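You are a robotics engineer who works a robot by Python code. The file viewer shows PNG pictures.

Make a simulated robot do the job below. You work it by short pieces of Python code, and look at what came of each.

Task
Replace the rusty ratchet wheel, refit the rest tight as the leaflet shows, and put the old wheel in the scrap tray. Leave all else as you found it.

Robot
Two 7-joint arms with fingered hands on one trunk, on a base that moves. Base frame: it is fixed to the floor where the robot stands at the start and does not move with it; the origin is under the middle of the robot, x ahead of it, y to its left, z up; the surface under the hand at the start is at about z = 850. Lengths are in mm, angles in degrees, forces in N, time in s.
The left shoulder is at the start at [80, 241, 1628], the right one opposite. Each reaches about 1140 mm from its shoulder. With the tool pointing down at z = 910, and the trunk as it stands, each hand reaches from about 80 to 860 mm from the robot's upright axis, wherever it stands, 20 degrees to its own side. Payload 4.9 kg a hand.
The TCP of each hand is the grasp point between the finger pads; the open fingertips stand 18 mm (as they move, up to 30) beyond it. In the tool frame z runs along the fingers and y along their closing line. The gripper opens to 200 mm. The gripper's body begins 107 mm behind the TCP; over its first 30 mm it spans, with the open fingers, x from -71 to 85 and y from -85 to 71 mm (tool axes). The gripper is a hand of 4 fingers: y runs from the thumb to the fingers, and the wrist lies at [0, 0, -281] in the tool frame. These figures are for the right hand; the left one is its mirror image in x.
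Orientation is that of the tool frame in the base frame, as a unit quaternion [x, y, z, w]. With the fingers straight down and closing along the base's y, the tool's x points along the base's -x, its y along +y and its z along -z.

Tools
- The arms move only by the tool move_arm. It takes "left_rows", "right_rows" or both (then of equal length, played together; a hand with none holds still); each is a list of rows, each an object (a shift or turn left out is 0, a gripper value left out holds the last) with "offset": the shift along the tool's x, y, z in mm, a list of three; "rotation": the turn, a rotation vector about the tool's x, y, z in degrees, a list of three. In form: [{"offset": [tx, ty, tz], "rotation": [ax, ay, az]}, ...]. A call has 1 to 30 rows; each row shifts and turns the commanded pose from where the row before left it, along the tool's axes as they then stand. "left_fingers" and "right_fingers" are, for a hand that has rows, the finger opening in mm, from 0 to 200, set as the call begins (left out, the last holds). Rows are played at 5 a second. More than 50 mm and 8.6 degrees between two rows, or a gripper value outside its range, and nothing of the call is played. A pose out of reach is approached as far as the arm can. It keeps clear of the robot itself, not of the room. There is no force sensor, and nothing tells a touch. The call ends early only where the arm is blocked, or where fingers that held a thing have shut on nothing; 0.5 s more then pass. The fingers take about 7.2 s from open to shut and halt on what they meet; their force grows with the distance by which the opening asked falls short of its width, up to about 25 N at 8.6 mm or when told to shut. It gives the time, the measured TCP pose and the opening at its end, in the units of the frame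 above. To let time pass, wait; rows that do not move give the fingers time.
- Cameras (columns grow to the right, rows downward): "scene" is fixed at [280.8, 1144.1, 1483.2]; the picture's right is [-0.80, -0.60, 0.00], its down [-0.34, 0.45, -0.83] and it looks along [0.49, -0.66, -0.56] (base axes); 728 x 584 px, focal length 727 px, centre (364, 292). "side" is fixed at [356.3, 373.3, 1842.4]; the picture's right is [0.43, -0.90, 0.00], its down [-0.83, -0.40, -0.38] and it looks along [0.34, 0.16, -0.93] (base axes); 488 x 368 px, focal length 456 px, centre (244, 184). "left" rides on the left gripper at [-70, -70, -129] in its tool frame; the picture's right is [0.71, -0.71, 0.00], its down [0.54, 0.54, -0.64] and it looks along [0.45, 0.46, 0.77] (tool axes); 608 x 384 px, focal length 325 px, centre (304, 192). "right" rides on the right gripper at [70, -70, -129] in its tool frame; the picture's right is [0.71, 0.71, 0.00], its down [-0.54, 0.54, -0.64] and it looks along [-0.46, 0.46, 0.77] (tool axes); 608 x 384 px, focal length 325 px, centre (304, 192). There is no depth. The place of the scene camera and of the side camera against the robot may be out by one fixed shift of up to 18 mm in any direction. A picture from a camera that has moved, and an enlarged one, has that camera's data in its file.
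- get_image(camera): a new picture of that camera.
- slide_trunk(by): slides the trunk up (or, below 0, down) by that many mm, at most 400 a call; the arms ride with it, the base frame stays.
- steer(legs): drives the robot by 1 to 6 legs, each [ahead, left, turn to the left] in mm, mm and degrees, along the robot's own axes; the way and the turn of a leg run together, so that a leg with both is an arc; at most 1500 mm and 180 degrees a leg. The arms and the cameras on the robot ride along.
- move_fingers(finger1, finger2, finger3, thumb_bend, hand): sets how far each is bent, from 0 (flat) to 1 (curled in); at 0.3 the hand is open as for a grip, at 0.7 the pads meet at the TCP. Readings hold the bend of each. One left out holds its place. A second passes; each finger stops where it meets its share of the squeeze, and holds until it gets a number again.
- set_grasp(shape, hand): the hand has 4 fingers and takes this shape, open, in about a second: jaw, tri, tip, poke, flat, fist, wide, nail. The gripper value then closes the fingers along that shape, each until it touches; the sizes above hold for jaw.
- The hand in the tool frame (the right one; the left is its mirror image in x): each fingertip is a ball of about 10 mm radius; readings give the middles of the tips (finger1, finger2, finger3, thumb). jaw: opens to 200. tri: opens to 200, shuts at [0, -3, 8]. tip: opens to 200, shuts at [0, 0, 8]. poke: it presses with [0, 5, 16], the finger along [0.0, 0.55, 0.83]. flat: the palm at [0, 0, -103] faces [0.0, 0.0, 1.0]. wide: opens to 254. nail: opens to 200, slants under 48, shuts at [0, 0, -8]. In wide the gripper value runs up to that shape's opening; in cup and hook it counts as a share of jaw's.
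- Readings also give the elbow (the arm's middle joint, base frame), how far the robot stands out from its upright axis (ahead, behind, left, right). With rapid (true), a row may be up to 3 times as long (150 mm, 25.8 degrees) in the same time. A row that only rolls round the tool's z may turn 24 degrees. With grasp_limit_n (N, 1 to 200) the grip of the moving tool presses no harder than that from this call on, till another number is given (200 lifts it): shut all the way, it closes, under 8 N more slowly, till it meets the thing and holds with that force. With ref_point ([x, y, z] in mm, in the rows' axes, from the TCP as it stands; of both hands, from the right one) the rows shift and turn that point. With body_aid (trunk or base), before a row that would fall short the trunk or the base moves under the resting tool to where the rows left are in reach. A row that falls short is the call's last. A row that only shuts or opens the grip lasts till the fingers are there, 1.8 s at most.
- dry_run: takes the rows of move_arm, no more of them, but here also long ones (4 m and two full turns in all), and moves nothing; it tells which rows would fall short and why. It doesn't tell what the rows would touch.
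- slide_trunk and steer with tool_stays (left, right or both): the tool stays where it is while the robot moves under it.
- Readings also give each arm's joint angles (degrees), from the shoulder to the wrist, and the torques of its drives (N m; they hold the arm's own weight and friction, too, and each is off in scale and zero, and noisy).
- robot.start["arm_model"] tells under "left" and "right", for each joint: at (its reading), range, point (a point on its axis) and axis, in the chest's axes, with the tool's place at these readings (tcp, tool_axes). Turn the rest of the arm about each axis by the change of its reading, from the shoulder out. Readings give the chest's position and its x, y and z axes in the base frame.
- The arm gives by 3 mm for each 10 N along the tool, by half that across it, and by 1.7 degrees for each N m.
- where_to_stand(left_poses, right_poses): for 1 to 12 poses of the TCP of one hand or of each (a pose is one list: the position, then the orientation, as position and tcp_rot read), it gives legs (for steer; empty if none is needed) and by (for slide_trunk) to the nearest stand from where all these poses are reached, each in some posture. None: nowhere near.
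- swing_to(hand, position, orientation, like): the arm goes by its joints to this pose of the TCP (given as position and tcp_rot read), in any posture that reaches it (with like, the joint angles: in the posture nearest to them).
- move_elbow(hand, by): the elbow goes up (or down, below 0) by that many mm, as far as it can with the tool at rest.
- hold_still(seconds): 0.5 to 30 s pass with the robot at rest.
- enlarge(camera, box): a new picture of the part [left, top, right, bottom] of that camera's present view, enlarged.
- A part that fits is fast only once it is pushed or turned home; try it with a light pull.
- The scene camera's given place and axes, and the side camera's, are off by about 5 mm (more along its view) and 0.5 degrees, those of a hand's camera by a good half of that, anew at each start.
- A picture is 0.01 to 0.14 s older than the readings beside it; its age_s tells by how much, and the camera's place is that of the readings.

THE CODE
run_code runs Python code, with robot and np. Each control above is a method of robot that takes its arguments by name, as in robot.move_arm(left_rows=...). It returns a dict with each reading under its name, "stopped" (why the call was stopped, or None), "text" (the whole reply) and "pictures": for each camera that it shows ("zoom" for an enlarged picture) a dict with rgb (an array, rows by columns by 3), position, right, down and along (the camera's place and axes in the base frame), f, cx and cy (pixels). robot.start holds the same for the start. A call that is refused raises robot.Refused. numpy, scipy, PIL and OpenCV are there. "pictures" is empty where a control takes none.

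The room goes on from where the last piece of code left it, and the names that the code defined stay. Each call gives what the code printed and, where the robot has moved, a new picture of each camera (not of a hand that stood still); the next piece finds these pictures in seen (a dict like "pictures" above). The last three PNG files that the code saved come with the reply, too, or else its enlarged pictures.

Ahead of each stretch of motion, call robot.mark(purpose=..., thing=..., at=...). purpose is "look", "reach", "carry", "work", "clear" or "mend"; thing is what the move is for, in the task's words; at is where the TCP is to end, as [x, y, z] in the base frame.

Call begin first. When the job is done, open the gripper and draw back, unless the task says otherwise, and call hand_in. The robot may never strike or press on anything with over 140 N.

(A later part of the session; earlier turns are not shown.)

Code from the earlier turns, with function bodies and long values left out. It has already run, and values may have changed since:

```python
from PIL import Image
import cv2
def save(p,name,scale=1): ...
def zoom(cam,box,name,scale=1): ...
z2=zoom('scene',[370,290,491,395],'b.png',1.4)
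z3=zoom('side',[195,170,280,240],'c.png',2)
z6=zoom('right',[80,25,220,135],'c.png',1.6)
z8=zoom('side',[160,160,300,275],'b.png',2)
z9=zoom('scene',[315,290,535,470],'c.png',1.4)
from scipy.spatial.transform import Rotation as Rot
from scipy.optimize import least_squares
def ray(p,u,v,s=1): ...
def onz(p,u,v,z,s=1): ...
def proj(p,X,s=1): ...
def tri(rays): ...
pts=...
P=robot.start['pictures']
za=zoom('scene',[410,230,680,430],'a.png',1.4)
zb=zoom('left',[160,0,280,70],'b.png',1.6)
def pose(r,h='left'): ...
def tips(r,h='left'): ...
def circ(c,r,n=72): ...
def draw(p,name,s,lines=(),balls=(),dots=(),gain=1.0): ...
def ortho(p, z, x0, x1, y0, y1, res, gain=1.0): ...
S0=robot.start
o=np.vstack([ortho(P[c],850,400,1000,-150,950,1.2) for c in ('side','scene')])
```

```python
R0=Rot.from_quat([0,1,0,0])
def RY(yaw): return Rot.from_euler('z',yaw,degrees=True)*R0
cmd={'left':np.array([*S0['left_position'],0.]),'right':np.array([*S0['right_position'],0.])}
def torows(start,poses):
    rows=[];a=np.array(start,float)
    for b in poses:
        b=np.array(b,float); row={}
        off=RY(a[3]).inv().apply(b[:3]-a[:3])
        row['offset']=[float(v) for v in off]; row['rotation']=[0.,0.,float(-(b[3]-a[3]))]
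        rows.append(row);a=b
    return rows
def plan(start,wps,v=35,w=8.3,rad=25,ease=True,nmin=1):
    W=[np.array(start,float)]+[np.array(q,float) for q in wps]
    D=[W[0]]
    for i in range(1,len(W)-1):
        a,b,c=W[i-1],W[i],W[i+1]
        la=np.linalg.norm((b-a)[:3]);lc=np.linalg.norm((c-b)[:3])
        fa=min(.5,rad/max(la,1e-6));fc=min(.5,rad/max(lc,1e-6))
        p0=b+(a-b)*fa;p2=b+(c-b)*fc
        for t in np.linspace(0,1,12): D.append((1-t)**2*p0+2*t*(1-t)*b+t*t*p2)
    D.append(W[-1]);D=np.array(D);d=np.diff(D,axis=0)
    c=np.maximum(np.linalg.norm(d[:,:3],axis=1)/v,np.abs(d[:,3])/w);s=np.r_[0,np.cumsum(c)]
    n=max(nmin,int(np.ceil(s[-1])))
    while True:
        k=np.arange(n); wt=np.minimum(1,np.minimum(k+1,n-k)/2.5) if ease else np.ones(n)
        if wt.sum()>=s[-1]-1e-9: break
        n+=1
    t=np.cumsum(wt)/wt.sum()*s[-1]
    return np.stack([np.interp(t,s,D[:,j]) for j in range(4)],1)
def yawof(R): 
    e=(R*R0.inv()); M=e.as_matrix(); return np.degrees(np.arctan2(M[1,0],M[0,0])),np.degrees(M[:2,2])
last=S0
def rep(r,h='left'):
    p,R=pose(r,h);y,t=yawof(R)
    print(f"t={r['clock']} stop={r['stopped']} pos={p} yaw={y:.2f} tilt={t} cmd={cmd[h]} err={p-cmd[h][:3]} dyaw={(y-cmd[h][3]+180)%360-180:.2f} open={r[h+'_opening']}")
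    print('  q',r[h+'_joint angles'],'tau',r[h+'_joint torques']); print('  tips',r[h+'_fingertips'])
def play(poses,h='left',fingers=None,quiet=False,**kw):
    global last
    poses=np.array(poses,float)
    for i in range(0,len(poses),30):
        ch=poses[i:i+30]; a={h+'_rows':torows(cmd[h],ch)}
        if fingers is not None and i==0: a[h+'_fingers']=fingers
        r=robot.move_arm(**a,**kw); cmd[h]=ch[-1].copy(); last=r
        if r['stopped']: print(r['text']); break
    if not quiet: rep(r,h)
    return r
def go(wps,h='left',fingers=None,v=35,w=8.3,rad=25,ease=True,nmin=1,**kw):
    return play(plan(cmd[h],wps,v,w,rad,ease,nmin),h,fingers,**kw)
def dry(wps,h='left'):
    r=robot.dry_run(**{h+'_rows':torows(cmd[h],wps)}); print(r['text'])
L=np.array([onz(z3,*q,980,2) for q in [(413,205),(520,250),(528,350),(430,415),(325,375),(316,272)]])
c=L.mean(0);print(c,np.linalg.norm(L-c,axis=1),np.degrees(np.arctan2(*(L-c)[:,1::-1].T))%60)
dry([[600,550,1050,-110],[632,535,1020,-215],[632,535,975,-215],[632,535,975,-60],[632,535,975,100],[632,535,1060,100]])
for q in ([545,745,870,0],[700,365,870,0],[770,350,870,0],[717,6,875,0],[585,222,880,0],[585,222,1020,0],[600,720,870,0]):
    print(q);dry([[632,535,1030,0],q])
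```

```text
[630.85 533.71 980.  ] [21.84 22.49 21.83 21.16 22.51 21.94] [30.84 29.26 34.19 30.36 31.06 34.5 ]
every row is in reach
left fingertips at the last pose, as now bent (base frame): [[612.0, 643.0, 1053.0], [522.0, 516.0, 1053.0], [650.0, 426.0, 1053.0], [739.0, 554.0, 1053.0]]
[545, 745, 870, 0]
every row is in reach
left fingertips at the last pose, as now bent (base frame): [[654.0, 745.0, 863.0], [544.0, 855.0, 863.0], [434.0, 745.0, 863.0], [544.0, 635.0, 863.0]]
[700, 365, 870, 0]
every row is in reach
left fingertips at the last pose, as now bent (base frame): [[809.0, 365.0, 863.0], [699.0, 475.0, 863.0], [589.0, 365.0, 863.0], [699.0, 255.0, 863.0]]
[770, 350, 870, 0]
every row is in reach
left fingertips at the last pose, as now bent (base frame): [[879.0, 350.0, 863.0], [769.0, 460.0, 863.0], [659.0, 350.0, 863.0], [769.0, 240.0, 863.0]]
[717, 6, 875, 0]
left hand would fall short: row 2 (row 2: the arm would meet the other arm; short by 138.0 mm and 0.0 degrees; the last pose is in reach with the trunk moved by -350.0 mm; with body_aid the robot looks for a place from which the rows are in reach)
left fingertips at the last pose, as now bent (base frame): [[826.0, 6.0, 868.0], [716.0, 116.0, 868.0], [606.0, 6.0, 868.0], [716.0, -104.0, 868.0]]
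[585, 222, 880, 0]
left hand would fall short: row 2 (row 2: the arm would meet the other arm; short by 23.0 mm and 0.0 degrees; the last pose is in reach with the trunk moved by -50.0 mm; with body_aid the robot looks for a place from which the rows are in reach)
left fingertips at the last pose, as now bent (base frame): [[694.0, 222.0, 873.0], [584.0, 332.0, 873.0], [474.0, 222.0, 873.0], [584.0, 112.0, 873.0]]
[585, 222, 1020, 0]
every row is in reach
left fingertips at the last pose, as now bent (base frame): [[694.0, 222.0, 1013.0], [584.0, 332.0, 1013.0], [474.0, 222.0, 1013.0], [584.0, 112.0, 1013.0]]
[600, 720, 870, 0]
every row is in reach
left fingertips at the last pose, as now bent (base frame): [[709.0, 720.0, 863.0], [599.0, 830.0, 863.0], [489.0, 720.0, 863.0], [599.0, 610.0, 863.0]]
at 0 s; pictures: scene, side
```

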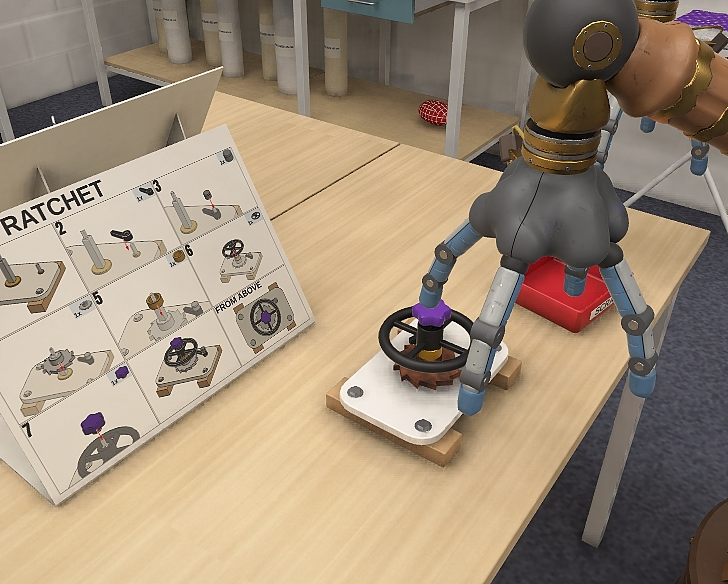

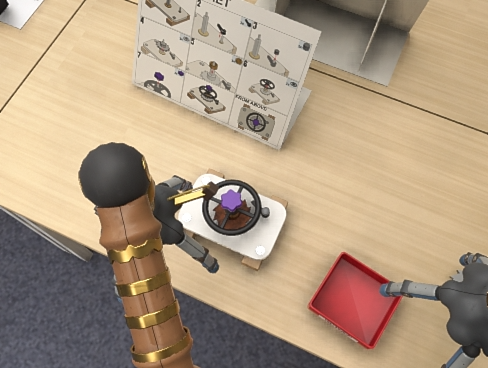

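```python
robot.mark(purpose='reach',thing='purple knob',at=[631,534,978])
def boxat(p,X,w):
    u,v=proj(p,X); H,W=p['rgb'].shape[:2]; h=w*H/W
    l=int(round(np.clip(u-w/2,0,W-w)));t=int(round(np.clip(v-h/2,0,H-h)))
    return [l,t,l+int(w),t+int(h)]
def zat(cam,X,w=None,name=None,s=1.5,gain=1.0):
    p=robot.get_image(camera=cam)['pictures'][cam]
    if w is None: w=int(np.ceil(p['rgb'].shape[1]/6))
    z=robot.enlarge(camera=cam,box=boxat(p,X,w))['pictures']['zoom']; z['cam']=cam; z['read']=last
    if name: draw(z,name,s,gain=gain)
    return z
rA=go([[590,553,1045,-120]],fingers=68)
A_full=rA['pictures']['left']; A1=zat('left',[631,534,930],220); A2=zat('left',[631,534,975],102)
As=zat('scene',[590,553,1045],240)
rB=go([[631,534,1015,-208.3]])
B_full=rB['pictures']['left']; B1=zat('left',[631,534,930],260); B2=zat('left',[631,534,975],120)
draw(A1,'a.png',1.8);draw(B1,'b.png',1.8)
Bs=zat('scene',[631,534,985],150,'c.png',1.5)
```

```text
t=3.9 stop=None pos=[ 589.8  553.9 1044.7] yaw=-119.90 tilt=[ 0. -0.] cmd=[ 590.  553. 1045. -120.] err=[-0.2  0.9 -0.3] dyaw=0.10 open=67.4
  q [48.7, 21.2, -22.5, 90.7, 8.5, -110.1, -54.5] tau [-0.02, 26.09, 4.44, 11.85, -0.09, -0.36, 0.26]
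  tips [[-43.4, 0.4, 8.0], [0.5, 43.4, 7.9], [43.1, -0.1, 7.5], [-0.3, -43.0, 8.2]]
Traceback (most recent call last):
  File "code8", line 14, in <module>
    A_full=rA['pictures']['left']; A1=zat('left',[631,534,930],220); A2=zat('left',[631,534,975],102)
           ~~~~~~~~~~~~~~^^^^^^^^
KeyError: 'left'
at 4 s; pictures: scene, left, side
```

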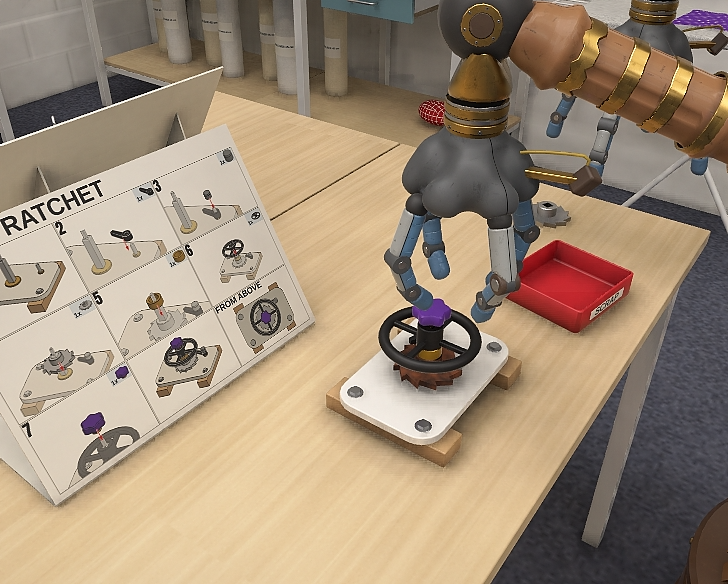

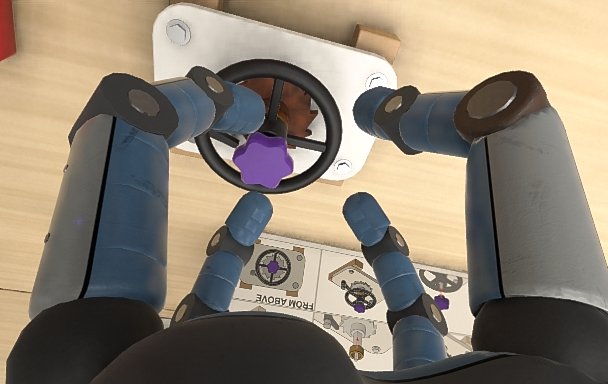

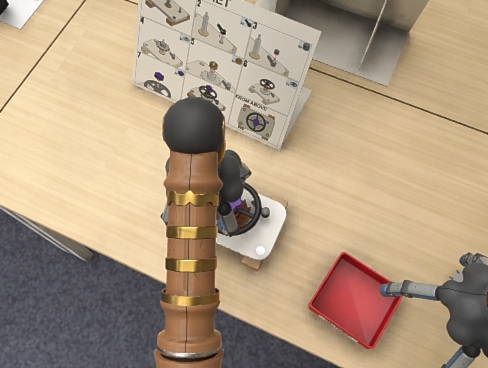

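```python
A_full=seen['left']; A1=zat('left',[625,540,905],290,'a.png',2); A2=zat('left',[631,534,975],102,'b.png',1.6)
As=zat('scene',[590,553,1045],240)
As2=zat('scene',[631,534,925],220,'c.png',1.6)
Ns=zat('scene',[717,6,865])
```

```text
at 4 s; pictures: a.png, b.png, c.png
```

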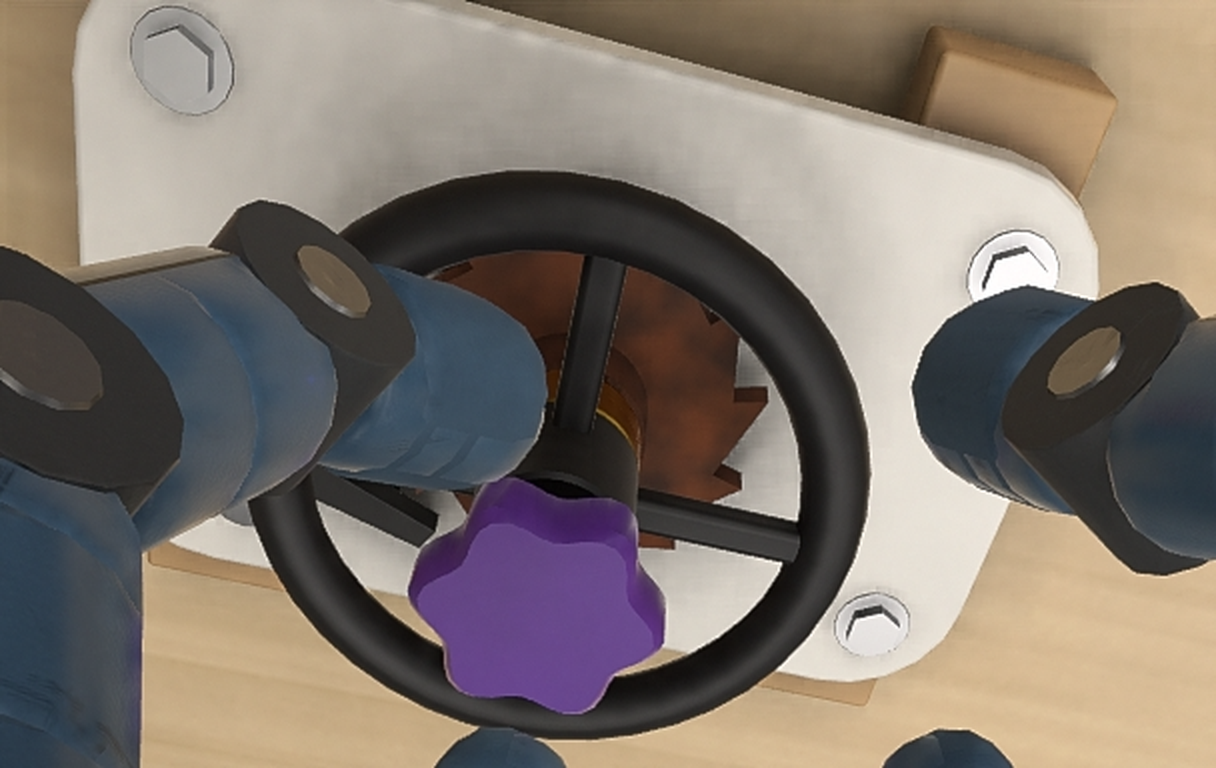

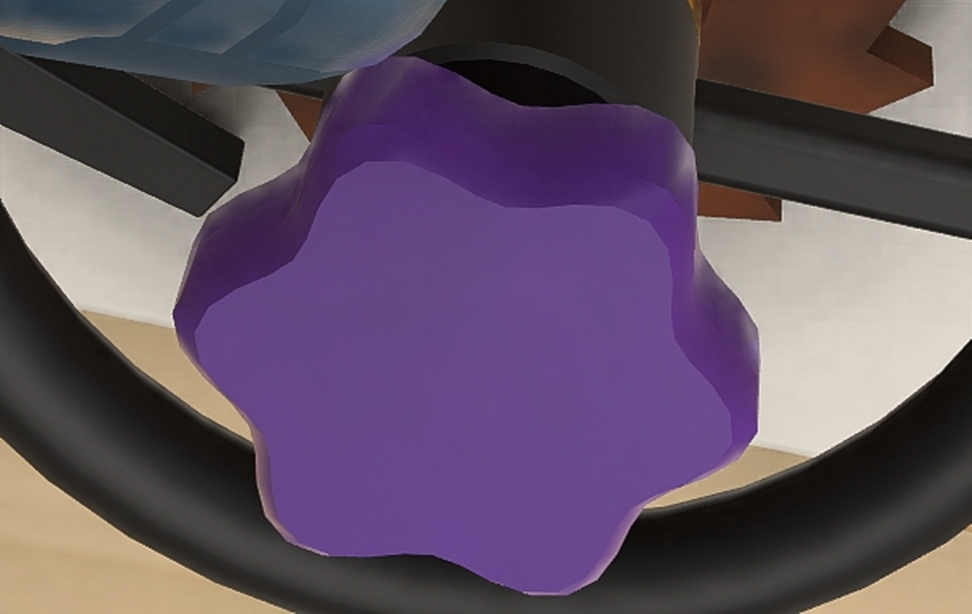

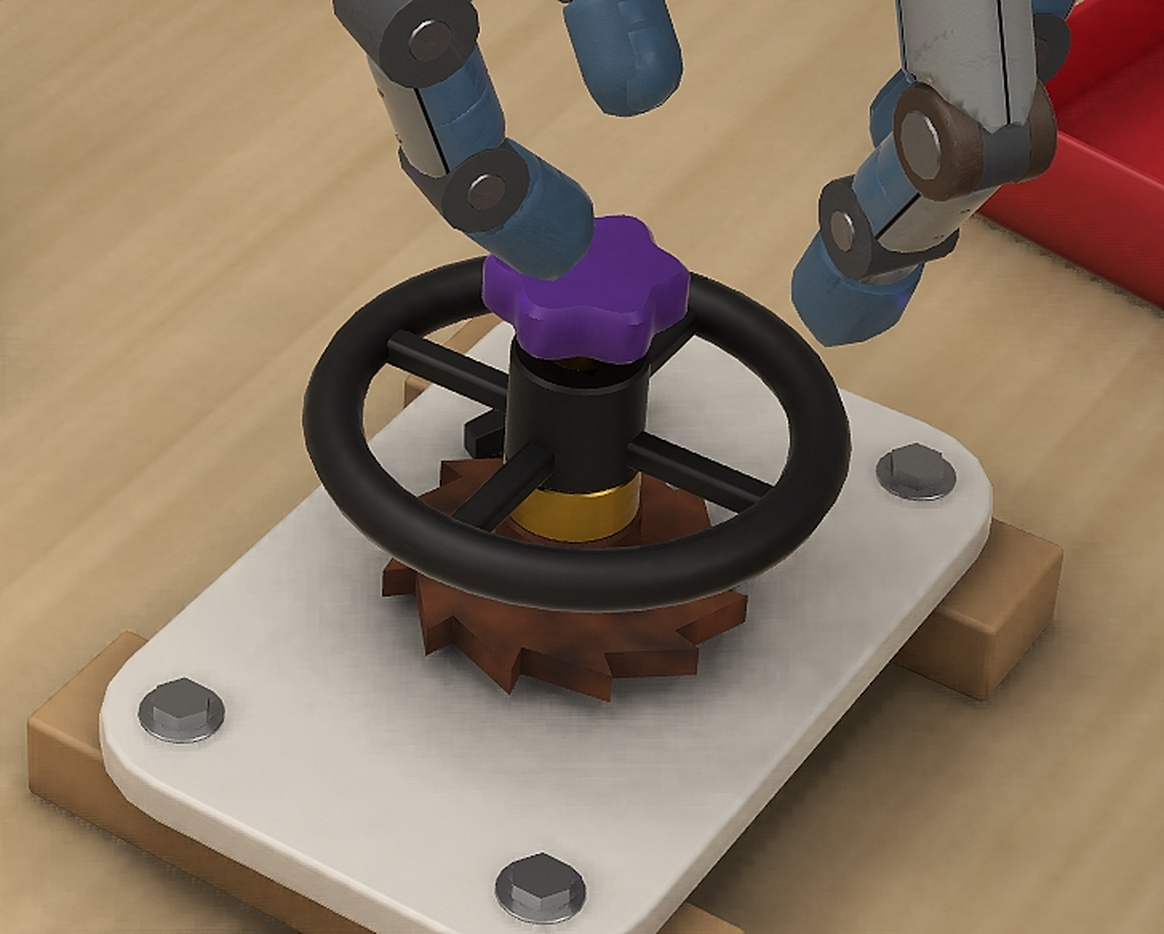

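```python
print(tri([ray(A2,463,383,1.6),ray(z3,422,309,2),ray(As2,587,268,1.6)]))
rB=go([[631,534,1012,-208.3]])
B1=zat('left',[630,540,905],330,'a.png',2); B2=zat('left',[631,534,975],120,'b.png',1.6)
Bs=zat('scene',[631,534,985],150,'c.png',1.5)
```

```text
(array([632.73, 533.75, 981.04]), [1.39, 1.8, 0.9])
t=7.5 stop=None pos=[ 629.2  535.4 1013.4] yaw=151.62 tilt=[ 0.22 -0.06] cmd=[ 631.   534.  1012.  -208.3] err=[-1.8  1.4  1.4] dyaw=-0.08 open=67.4
  q [55.0, 26.4, -39.0, 82.8, 16.6, -103.3, -133.6] tau [-0.36, 26.55, 6.65, 12.26, -0.16, -0.2, 0.34]
  tips [[-43.4, 0.4, 8.0], [0.5, 43.4, 7.9], [43.1, -0.1, 7.5], [-0.3, -43.0, 8.2]]
at 8 s; pictures: scene, left, side, a.png, b.png, c.png
```

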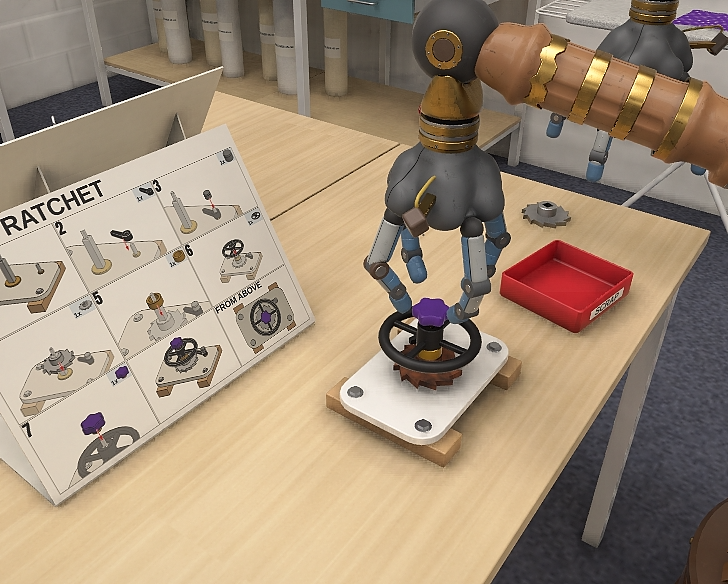

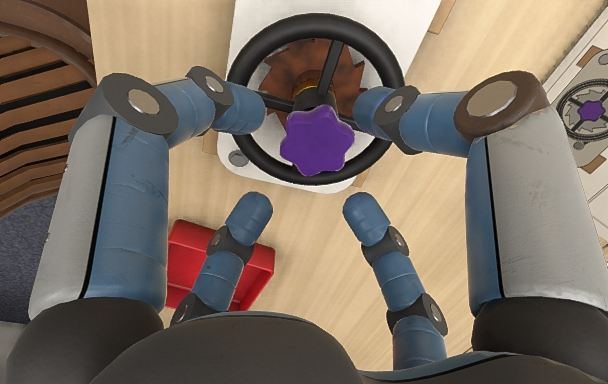

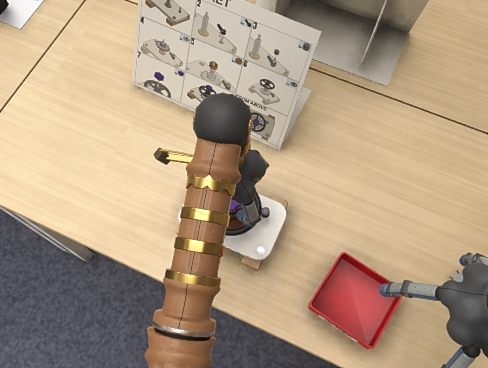

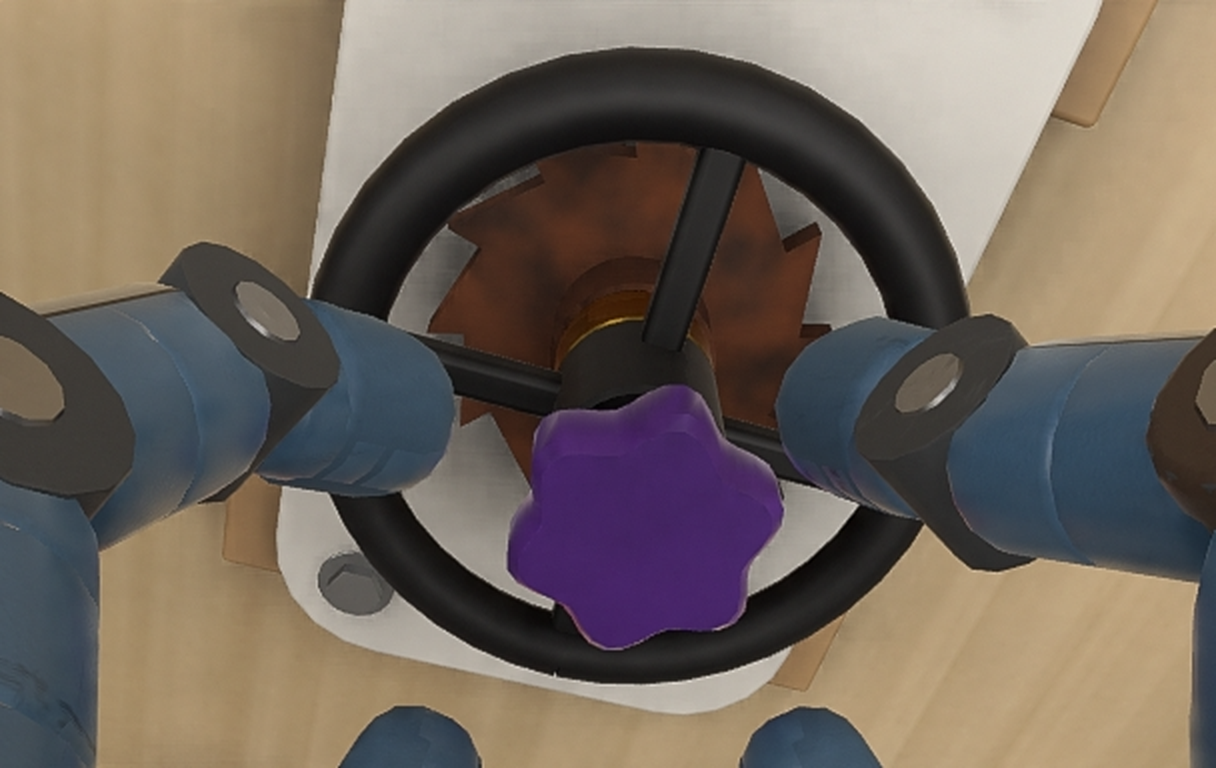

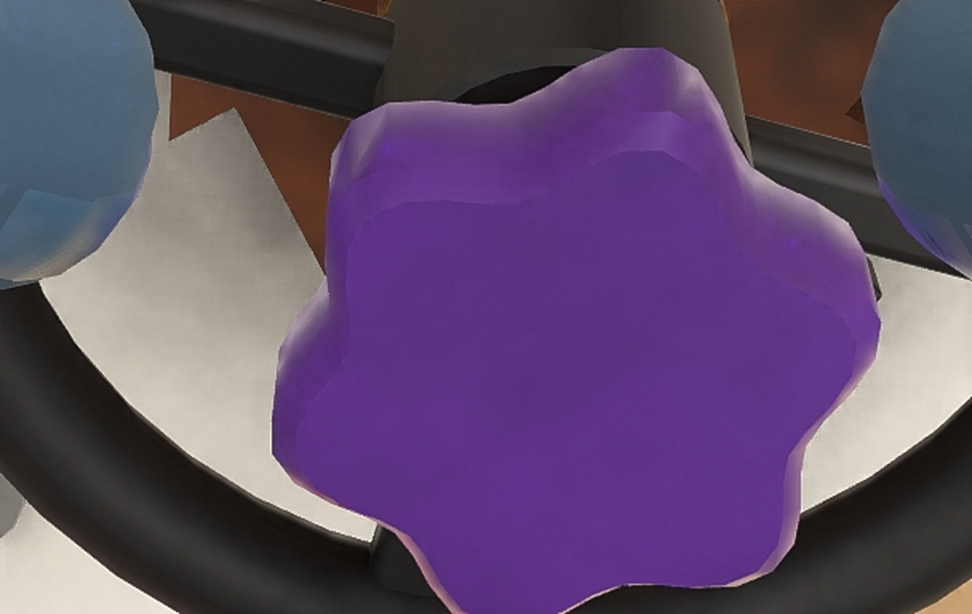

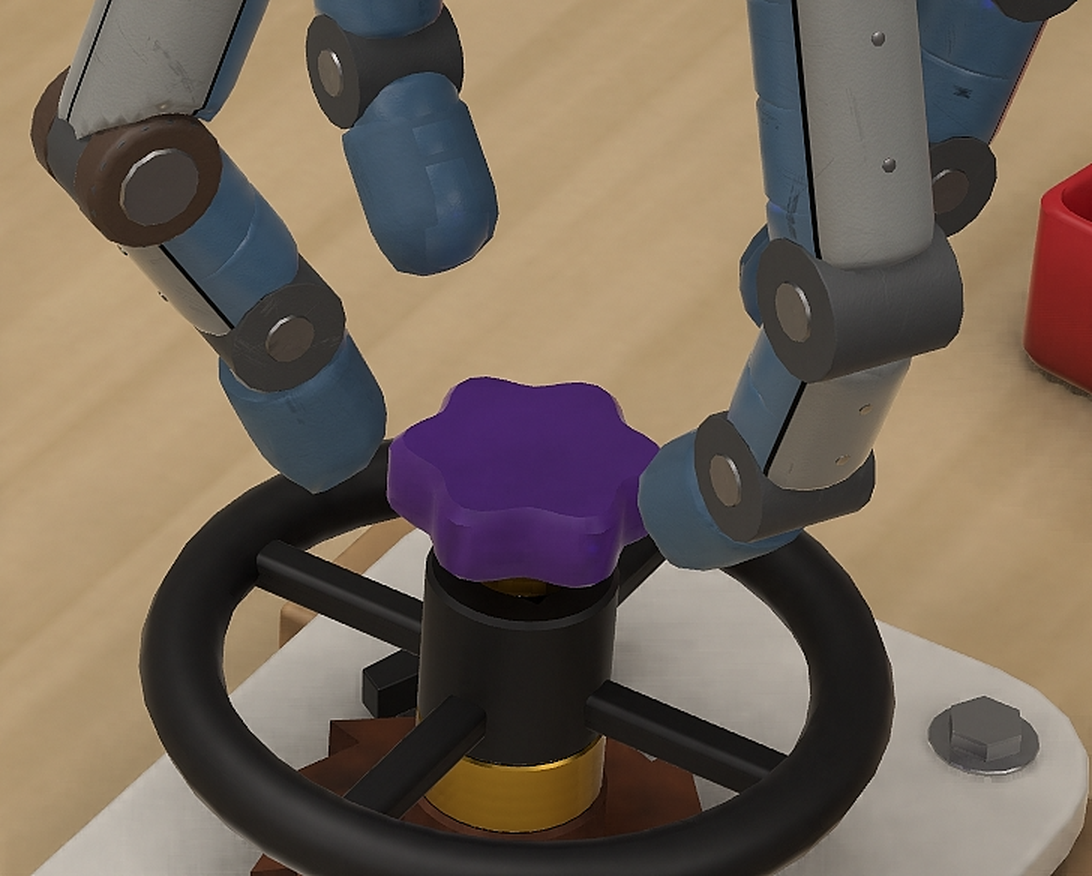

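```python
B3=zoom('left',[160,170,460,360],'a.png',2)
B4=zoom('left',[80,40,540,330],'b.png',2.2)
Bs2=zat('scene',[615,545,880],230,'c.png',1.7)
```

```text
at 8 s; pictures: a.png, b.png, c.png
```

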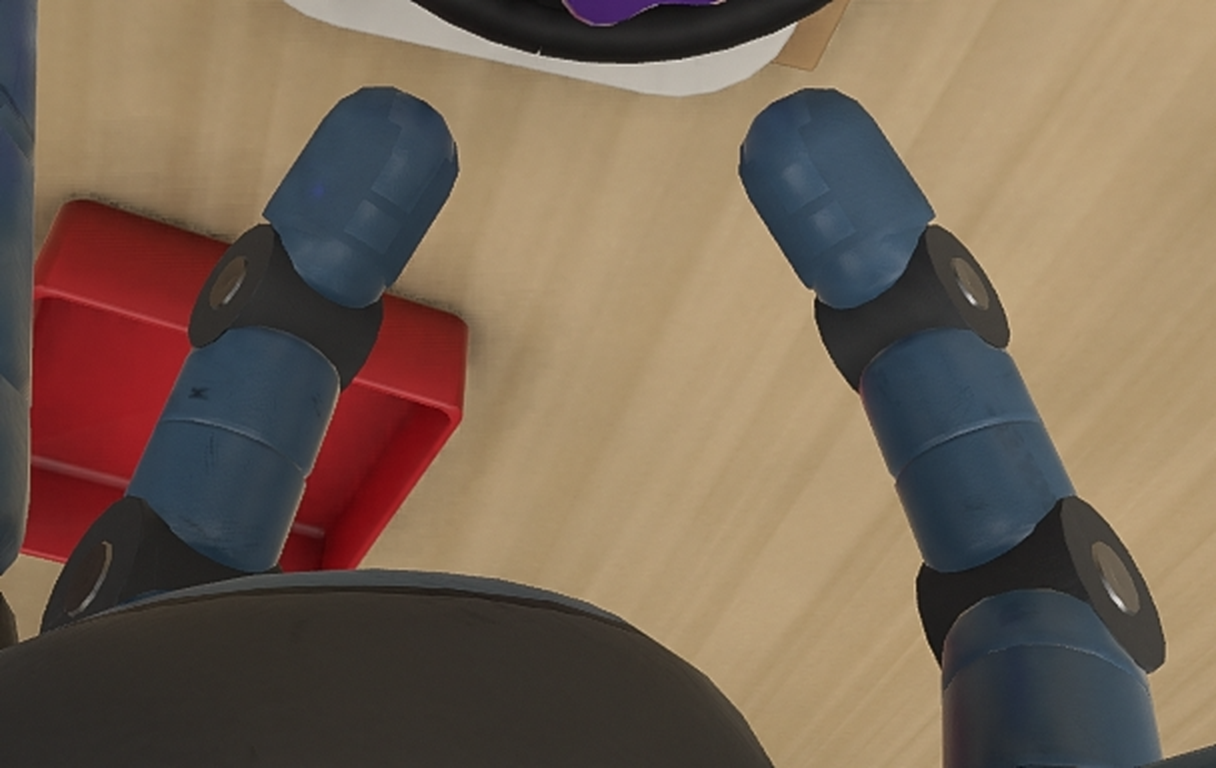

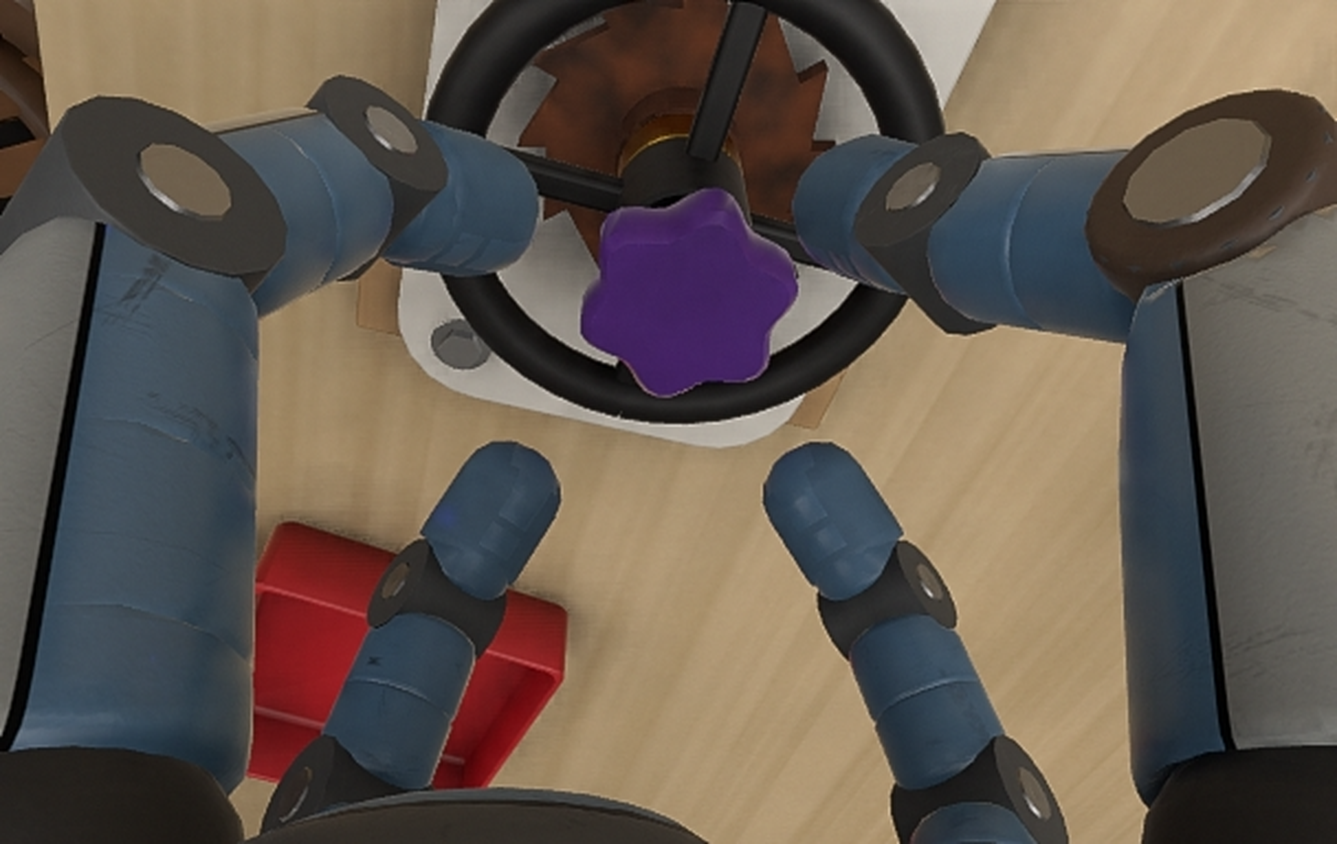

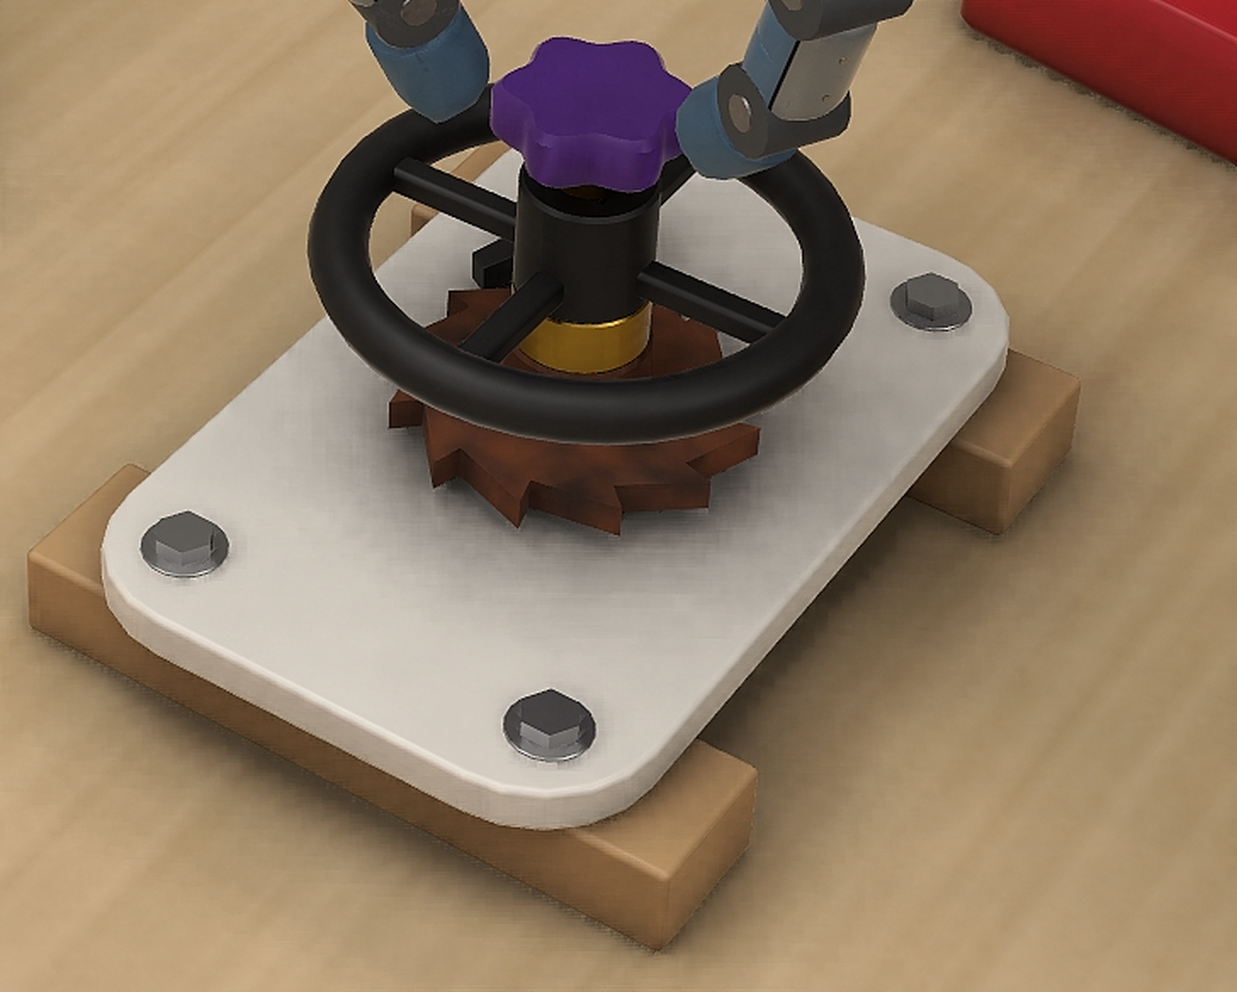

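```python
def camR(p): 
    M=np.stack([p['right'],p['down'],p['along']],1); return Rot.from_matrix(M)
for p,r,c in [(P['left'],S0,[486.2,603.1,1059,0]),(A1,rA,[590,553,1045,-120]),(B1,rB,[631,534,1012,-208.3])]:
    t,R=pose(r); Rc=RY(c[3])
    print('vs reading',R.inv().apply(p['position']-t),(R.inv()*camR(p)).as_rotvec(degrees=True),' vs cmd',Rc.inv().apply(p['position']-c[:3]),(Rc.inv()*camR(p)).as_rotvec(degrees=True), p['position']-Rc.apply([-70,-70,-129])-c[:3])
print(rB['text'])
```

```text
vs reading [ -69.9  -69.3 -127.2] [-37.89  15.74 -43.08]  vs cmd [ -69.9  -69.3 -127.2] [-37.89  15.74 -43.08] [-0.1  0.7 -1.8]
vs reading [ -70.54  -68.91 -128.8 ] [-37.8   15.54 -43.13]  vs cmd [ -69.98  -69.41 -128.5 ] [-37.79  15.57 -43.23] [ 0.52 -0.28 -0.5 ]
vs reading [ -68.    -68.43 -128.7 ] [-37.94  15.75 -43.24]  vs cmd [ -69.65  -69.03 -130.3 ] [-37.91  15.5  -43.24] [-0.15 -1.02  1.3 ]
clock: 7.5
left_position: [629.2, 535.4, 1013.4]
left_tcp_rot: [0.969, -0.245, -0.002, 0.0]
left_opening: 67.4
left_shape: jaw
left_bend: [0.57, 0.57, 0.57, 0.57]
left_fingertips: [[-43.4, 0.4, 8.0], [0.5, 43.4, 7.9], [43.1, -0.1, 7.5], [-0.3, -43.0, 8.2]]
left_joint angles: [55.0, 26.4, -39.0, 82.8, 16.6, -103.3, -133.6]
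left_joint torques: [-0.36, 26.55, 6.65, 12.26, -0.16, -0.2, 0.34]
left_elbow: [232.0, 411.9, 1239.3]
right_position: [578.6, 97.5, 1054.1]
right_tcp_rot: [0.0, 1.0, -0.001, -0.001]
right_opening: 199.8
right_shape: jaw
right_bend: [0.3, 0.3, 0.3, 0.3]
right_fingertips: [[109.7, -0.1, 8.4], [-0.7, 109.9, 8.1], [-109.3, -0.5, 7.4], [0.2, -110.3, 7.7]]
right_joint angles: [-47.7, 21.7, 17.9, 90.6, -7.0, -111.1, -61.6]
right_joint torques: [-0.87, 24.99, -2.61, 13.06, -0.09, -0.32, 0.13]
right_elbow: [227.8, -103.0, 1224.2]
left joints allow a turn about the tool's z of: [70.0, -330.0]
trunk travel left (down, up): [-646.0, 194.0]
robot x, y, heading: [1.9, 1.0, 0.2]
stands out: [716.0, 300.0, 657.0, 348.0]
chest position: [5.0, 4.3, 1627.8]
chest axes: [[1.0, 0.0, -0.0037], [0.0, 1.0, -0.0023], [0.0037, 0.0023, 1.0]]
at 8 s; pictures: none, as the robot has not moved
```

```python
M0=(np.array([-69.8,-69.5,-128.8]),Rot.from_rotvec([-37.87,15.66,-43.2],degrees=True))
def nrm(p,u,v,s): return np.array([(u/s-p['cx'])/p['f'],(v/s-p['cy'])/p['f']]),p['f']*s
OBS=[] # (cam, view, name, xy, f, sigma)
def add(cam,view,p,s,d,sig=1.5):
    for k,q in d.items():
        xy,f=nrm(p,q[0],q[1],s); OBS.append((cam,view,k,xy,f,q[2] if len(q)>2 else sig))
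VIEW={'0':np.array([486.2,603.1,1059,0]),'A':np.array([590,553,1045,-120.]),'B':np.array([631,534,1012,-208.3])}
add('scene',None,Bs2,1.7,dict(bFL=(186,529),bNL=(551,711),bNR=(932,289),fNLo=(667,877,3),fNLi=(756,769,3),fFLo=(28,553,3),fFLi=(129,464,3),fNRo=(1080,378,3),fNRi=(1005,463,3),fFRi=(412,208,3)))
add('side',None,z8,2,dict(bFL=(335,127),bNL=(211,363),bNR=(681,573),fFLo=(357,54,3),fFLi=(452,95,3),fFRo=(860,268,3),fNRo=(668,698,3),fNRi=(563,652,3),fFRi=(762,225,3)),2)
add('left','A',A1,2,dict(bFL=(872,632),bNL=(1012,276,3),bNR=(177,66),fNLo=(1117,98,4),fNLi=(937,57,4),fFLo=(866,705,3),fFRo=(150,565,3)))
add('left','B',B1,2,dict(bNR=(352,592),fFLi=(1090,126,4),fFRo=(806,689,3),fNRo=(223,560,3)))
add('left','0',zb,1.6,dict(fNLo=(616,232,6)))
add('left','A',A2,1.6,dict(knob=(467,385,3)));add('left','B',B2,1.6,dict(knob=(569.5,391,3)));add('scene',None,Bs,1.5,dict(knob=(526,443,2)));add('side',None,z3,2,dict(knob=(422,309,2.5)))
# hand pins: name = H:set:finger angle:side
add('left','B',B4,2.2,{'H:d:180:1':(391,129),'H:m:180:1':(186,179),'H:td:270:-1':(912,183),'H:tm:270:-1':(1196,169,3)})
add('left','B',B3,2,{'H:d:90:1':(229,279),'H:d:0:-1':(971,282),'H:m:0:-1':(1116,577)})
add('scene','B',Bs,1.5,{'H:td:270:-1':(290,338),'H:tm:270:-1':(161,188),'H:d:180:1':(724,480),'H:m:180:1':(792,313),'H:d:0:-1':(330,73)})
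add('scene','A',As2,1.6,{'H:d:0:-1':(487,192),'H:m:0:-1':(430,41),'H:td:270:1':(841,231),'H:tm:270:1':(920,143)})
PAR={'scene':np.zeros(6),'side':np.zeros(6),'mount':np.zeros(6),'H:d':np.array([58,-10,11.]),'H:m':np.array([75,-45,13.]),'H:td':np.array([58,-10,11.]),'H:tm':np.array([75,-45,13.])}
PAR.update({k:np.array(v,float) for k,v in dict(bFL=[679,623,891],bNL=[583,621,891],bNR=[583,450,891],fNLo=[548,631,872],fNLi=[548,595,872],fFLo=[712,633,872],fFLi=[712,595,872],fNRo=[550,432,872],fNRi=[549,470,872],fFRi=[714,472,872],fFRo=[714,434,872],knob=[632,534,980]).items()})
def tcp_true(view,par=None):
    par=par or PAR; c=VIEW[view]; e=par.get('V:'+view,np.zeros(6))
    return c[:3]+e[:3],Rot.from_rotvec(e[3:],degrees=True)*RY(c[3])
def campose(cam,view,par=None):
    par=par or PAR
    if cam in('scene','side'):
        e=par[cam]; return P[cam]['position']+e[:3],Rot.from_rotvec(e[3:],degrees=True)*camR(P[cam])
    t,R=tcp_true(view,par);e=par['mount']
    return t+R.apply(M0[0]+e[:3]),R*Rot.from_rotvec(e[3:],degrees=True)*M0[1]
def point(name,view,par):
    if name.startswith('H:'):
        _,k,a,sd=name.split(':');r,z,d=par['H:'+k];a=np.radians(float(a));d=d*int(sd)
        t,R=tcp_true(view,par);return t+R.apply([r*np.cos(a)-d*np.sin(a),r*np.sin(a)+d*np.cos(a),z])
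    return par[name]
EXTRA=[lambda q:[(q[k][2]-q['bFL'][2])/.3 for k in('bNL','bNR')]+[(q[k][2]-q['fNLo'][2])/.4 for k in q if k[0]=='f' and len(k)==4]]
def BA(show=True,sv=0.5):
    for v in VIEW: PAR.setdefault('V:'+v,np.zeros(6))
    keys=list(PAR);idx=np.cumsum([0]+[len(PAR[k]) for k in keys])
    un=lambda x:{k:x[idx[i]:idx[i+1]] for i,k in enumerate(keys)}
    def res(x):
        q=un(x);out=[];cp={}
        for cam,view,k,xy,f,sig in OBS:
            if (cam,view) not in cp: t,R=campose(cam,view,q);cp[cam,view]=(t,R.as_matrix())
            t,R=cp[cam,view];d=(point(k,view,q)-t)@R;out+=list((d[:2]/d[2]-xy)*f/sig)
        for c in('scene','side'): out+=list(q[c][:3]/10)+list(q[c][3:]/.5)
        out+=list(q['mount'][:3]/2.5)+list(q['mount'][3:]/.3)
        for v in VIEW: out+=list(q['V:'+v][:3]/sv)+list(q['V:'+v][3:]/.15)
        for g in EXTRA: out+=list(g(q))
        return np.array(out)
    s=least_squares(res,np.concatenate([PAR[k] for k in keys]),loss='soft_l1',f_scale=2)
    PAR.update(un(s.x));sd=un(np.sqrt(np.diag(np.linalg.pinv(s.jac.T@s.jac))))
    if show:
        for k in keys: print(k,PAR[k],'+-',sd[k])
    r=s.fun[:2*len(OBS)].reshape(-1,2);print('rms',r.std(),[(o[:3],x) for o,x in zip(OBS,r) if np.abs(x).max()>2])
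def cal(p,cam,view=None):
    t,R=campose(cam,view);M=R.as_matrix();q=dict(p);q.update(position=t,right=M[:,0],down=M[:,1],along=M[:,2]);return q
BA()
t,R=tcp_true('B');T=[(t+R.apply(q),10) for q in([-43.4,0,8],[0,43.4,8],[43.4,0,8],[0,-43.4,8])]
draw(cal(B4,'left','B'),'a.png',2,balls=T)
K=PAR['knob'];draw(cal(Bs,'scene'),'b.png',1.5,balls=T,lines=[circ(K-[0,0,16],23),circ(K-[0,0,24],17.5),circ(K-[0,0,56],17.5),circ(K-[0,0,70],17)])
print('table',onz(cal(Bs2,'scene'),658,950,850,1.7))
```

```text
scene [ 3.92  0.23 -0.54  0.1   0.39  0.02] +- [2.8  4.01 3.48 0.15 0.12 0.14]
side [ 1.33  0.61 -1.13 -0.2  -0.19  0.11] +- [4.63 4.67 5.49 0.27 0.26 0.21]
mount [-3.28  0.7  -0.11  0.26 -0.08 -0.17] +- [0.71 0.59 2.39 0.13 0.13 0.1 ]
H:d [63.12 -4.95 10.1 ] +- [0.44 2.61 0.18]
H:m [ 77.17 -44.21  10.91] +- [0.55 2.52 0.27]
H:td [ 55.77 -10.7   10.57] +- [0.44 2.64 0.42]
H:tm [ 79.02 -45.37  11.63] +- [0.57 2.55 0.5 ]
bFL [682.96 621.2  883.93] +- [0.89 0.76 3.27]
bNL [586.24 619.45 883.82] +- [0.57 0.76 3.27]
bNR [589.74 442.95 883.92] +- [0.55 1.   3.27]
fNLo [549.61 630.29 865.41] +- [0.59 0.76 3.4 ]
fNLi [551.33 591.01 865.3 ] +- [0.76 0.9  3.41]
fFLo [719.34 633.56 865.51] +- [1.25 0.97 3.41]
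fFLi [719.88 594.44 865.37] +- [1.22 0.85 3.41]
fNRo [553.89 429.97 865.38] +- [0.77 1.26 3.41]
fNRi [553.49 469.06 865.35] +- [0.86 1.19 3.41]
fFRi [722.6  472.08 865.37] +- [1.33 1.25 3.42]
fFRo [723.64 433.84 865.44] +- [1.31 1.24 3.42]
knob [636.18 532.65 976.27] +- [0.53 0.6  2.89]
V:0 [-0.   -0.04 -0.01 -0.01  0.   -0.  ] +- [0.48 0.48 0.5  0.14 0.14 0.15]
V:A [ 0.23  0.93 -0.04  0.01  0.11  0.02] +- [0.41 0.57 0.41 0.12 0.13 0.12]
V:B [-0.24 -0.83  0.06 -0.01 -0.06  0.02] +- [0.43 0.57 0.41 0.12 0.13 0.12]
rms 0.4871196235892025 []
table [547.08 635.68 850.  ]
at 8 s; pictures: a.png, b.png
```

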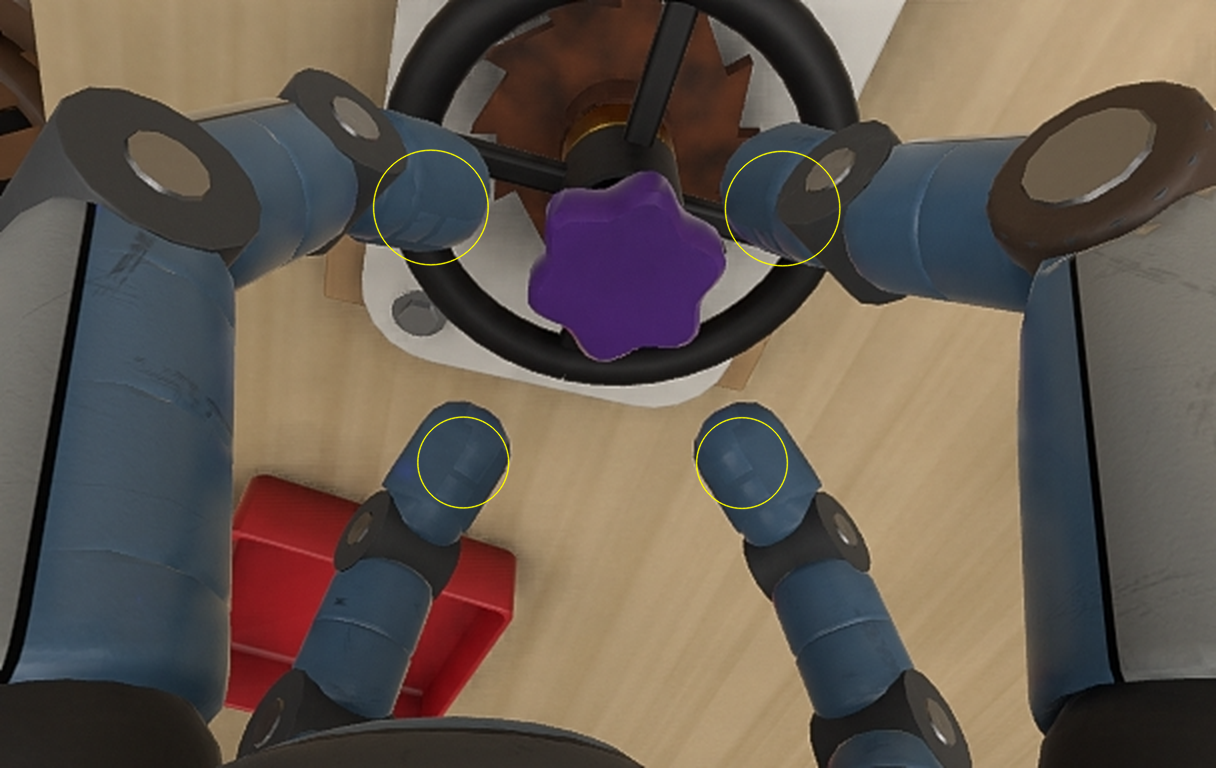

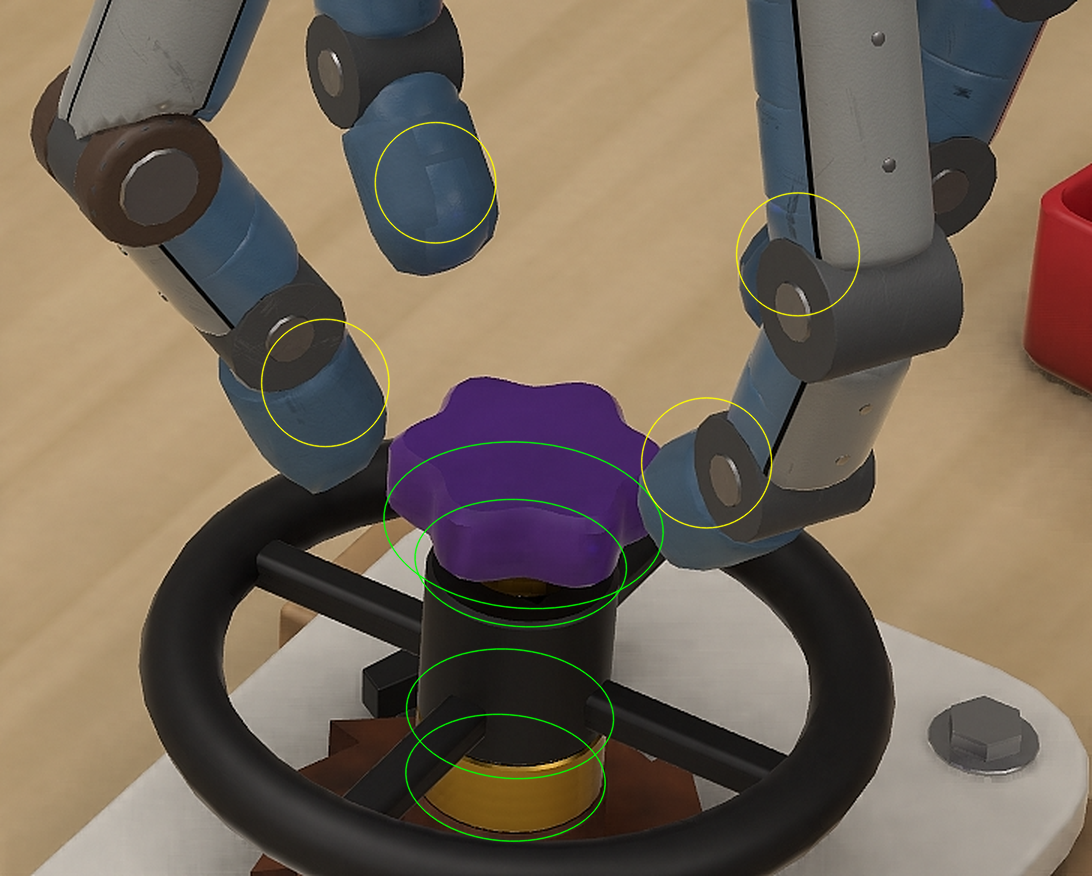

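```python
PAR['H:tip']=np.array([43.3,8,0.])
EXTRA.append(lambda q:(q['H:tip']-[43.3,8,0])/.2)
add('left','B',B3,2,{'H:tip:90:0':(390,158,6),'H:tip:0:0':(808,159,6)})
add('scene','B',Bs,1.5,{'H:tip:0:0':(432,208,6),'H:tip:270:0':(320,415,8),'H:tip:180:0':(705,500,8)})
PAR['tNLo']=np.array([549.6,630.3,848]);add('scene',None,Bs2,1.7,dict(tNLo=(658,950,3)));EXTRA.append(lambda q:(q['tNLo']-q['fNLo'])[:2]/.3)
BA()
K=PAR['knob']
draw(cal(z2,'scene'),'a.png',1.6,lines=[circ(K-[0,0,13],22),circ(K-[0,0,24],16),circ(K-[0,0,54],16),circ(K-[0,0,69],15),circ(K-[0,0,86],45),circ(K-[0,0,94],45)],gain=1.4)
```

```text
scene [ 5.97 -3.36  1.66  0.08  0.41  0.02] +- [2.6  3.59 3.17 0.15 0.12 0.14]
side [ 2.84  1.61 -1.04 -0.19 -0.19  0.12] +- [4.56 4.63 5.33 0.27 0.26 0.21]
mount [-2.79  1.08 -4.5   0.25 -0.1  -0.16] +- [0.66 0.55 0.92 0.13 0.13 0.1 ]
H:d [ 62.73 -10.08  10.05] +- [0.4  0.67 0.18]
H:m [ 76.69 -49.09  10.85] +- [0.5  0.7  0.26]
H:td [ 55.45 -15.83  10.53] +- [0.41 0.79 0.42]
H:tm [ 78.55 -50.28  11.59] +- [0.52 0.8  0.5 ]
bFL [682.31 620.82 890.1 ] +- [0.84 0.74 1.35]
bNL [586.21 619.06 889.99] +- [0.57 0.74 1.36]
bNR [589.73 443.67 890.09] +- [0.55 0.93 1.36]
fNLo [549.75 629.98 871.74] +- [0.57 0.74 1.48]
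fNLi [551.52 590.8  871.63] +- [0.75 0.89 1.51]
fFLo [718.42 633.1  871.84] +- [1.18 0.94 1.51]
fFLi [718.97 594.2  871.7 ] +- [1.14 0.84 1.51]
fNRo [554.11 430.78 871.72] +- [0.76 1.18 1.52]
fNRi [553.69 469.62 871.69] +- [0.85 1.15 1.52]
fFRi [721.7  472.65 871.7 ] +- [1.26 1.21 1.52]
fFRo [722.73 434.66 871.77] +- [1.24 1.17 1.53]
knob [635.9  532.83 981.84] +- [0.52 0.6  0.99]
V:0 [ 0.13 -0.09 -0.03 -0.03 -0.04 -0.01] +- [0.48 0.48 0.5  0.14 0.14 0.15]
V:A [ 0.23  1.02 -0.06  0.01  0.11  0.03] +- [0.41 0.59 0.41 0.12 0.13 0.12]
V:B [-0.41 -0.79  0.09 -0.01 -0.05  0.02] +- [0.44 0.56 0.42 0.12 0.13 0.12]
H:tip [43.34  8.02 -0.  ] +- [0.19 0.2  0.2 ]
tNLo [549.78 629.99 850.06] +- [0.62 0.79 1.97]
rms 0.4740973518245712 []
at 8 s; pictures: a.png
```

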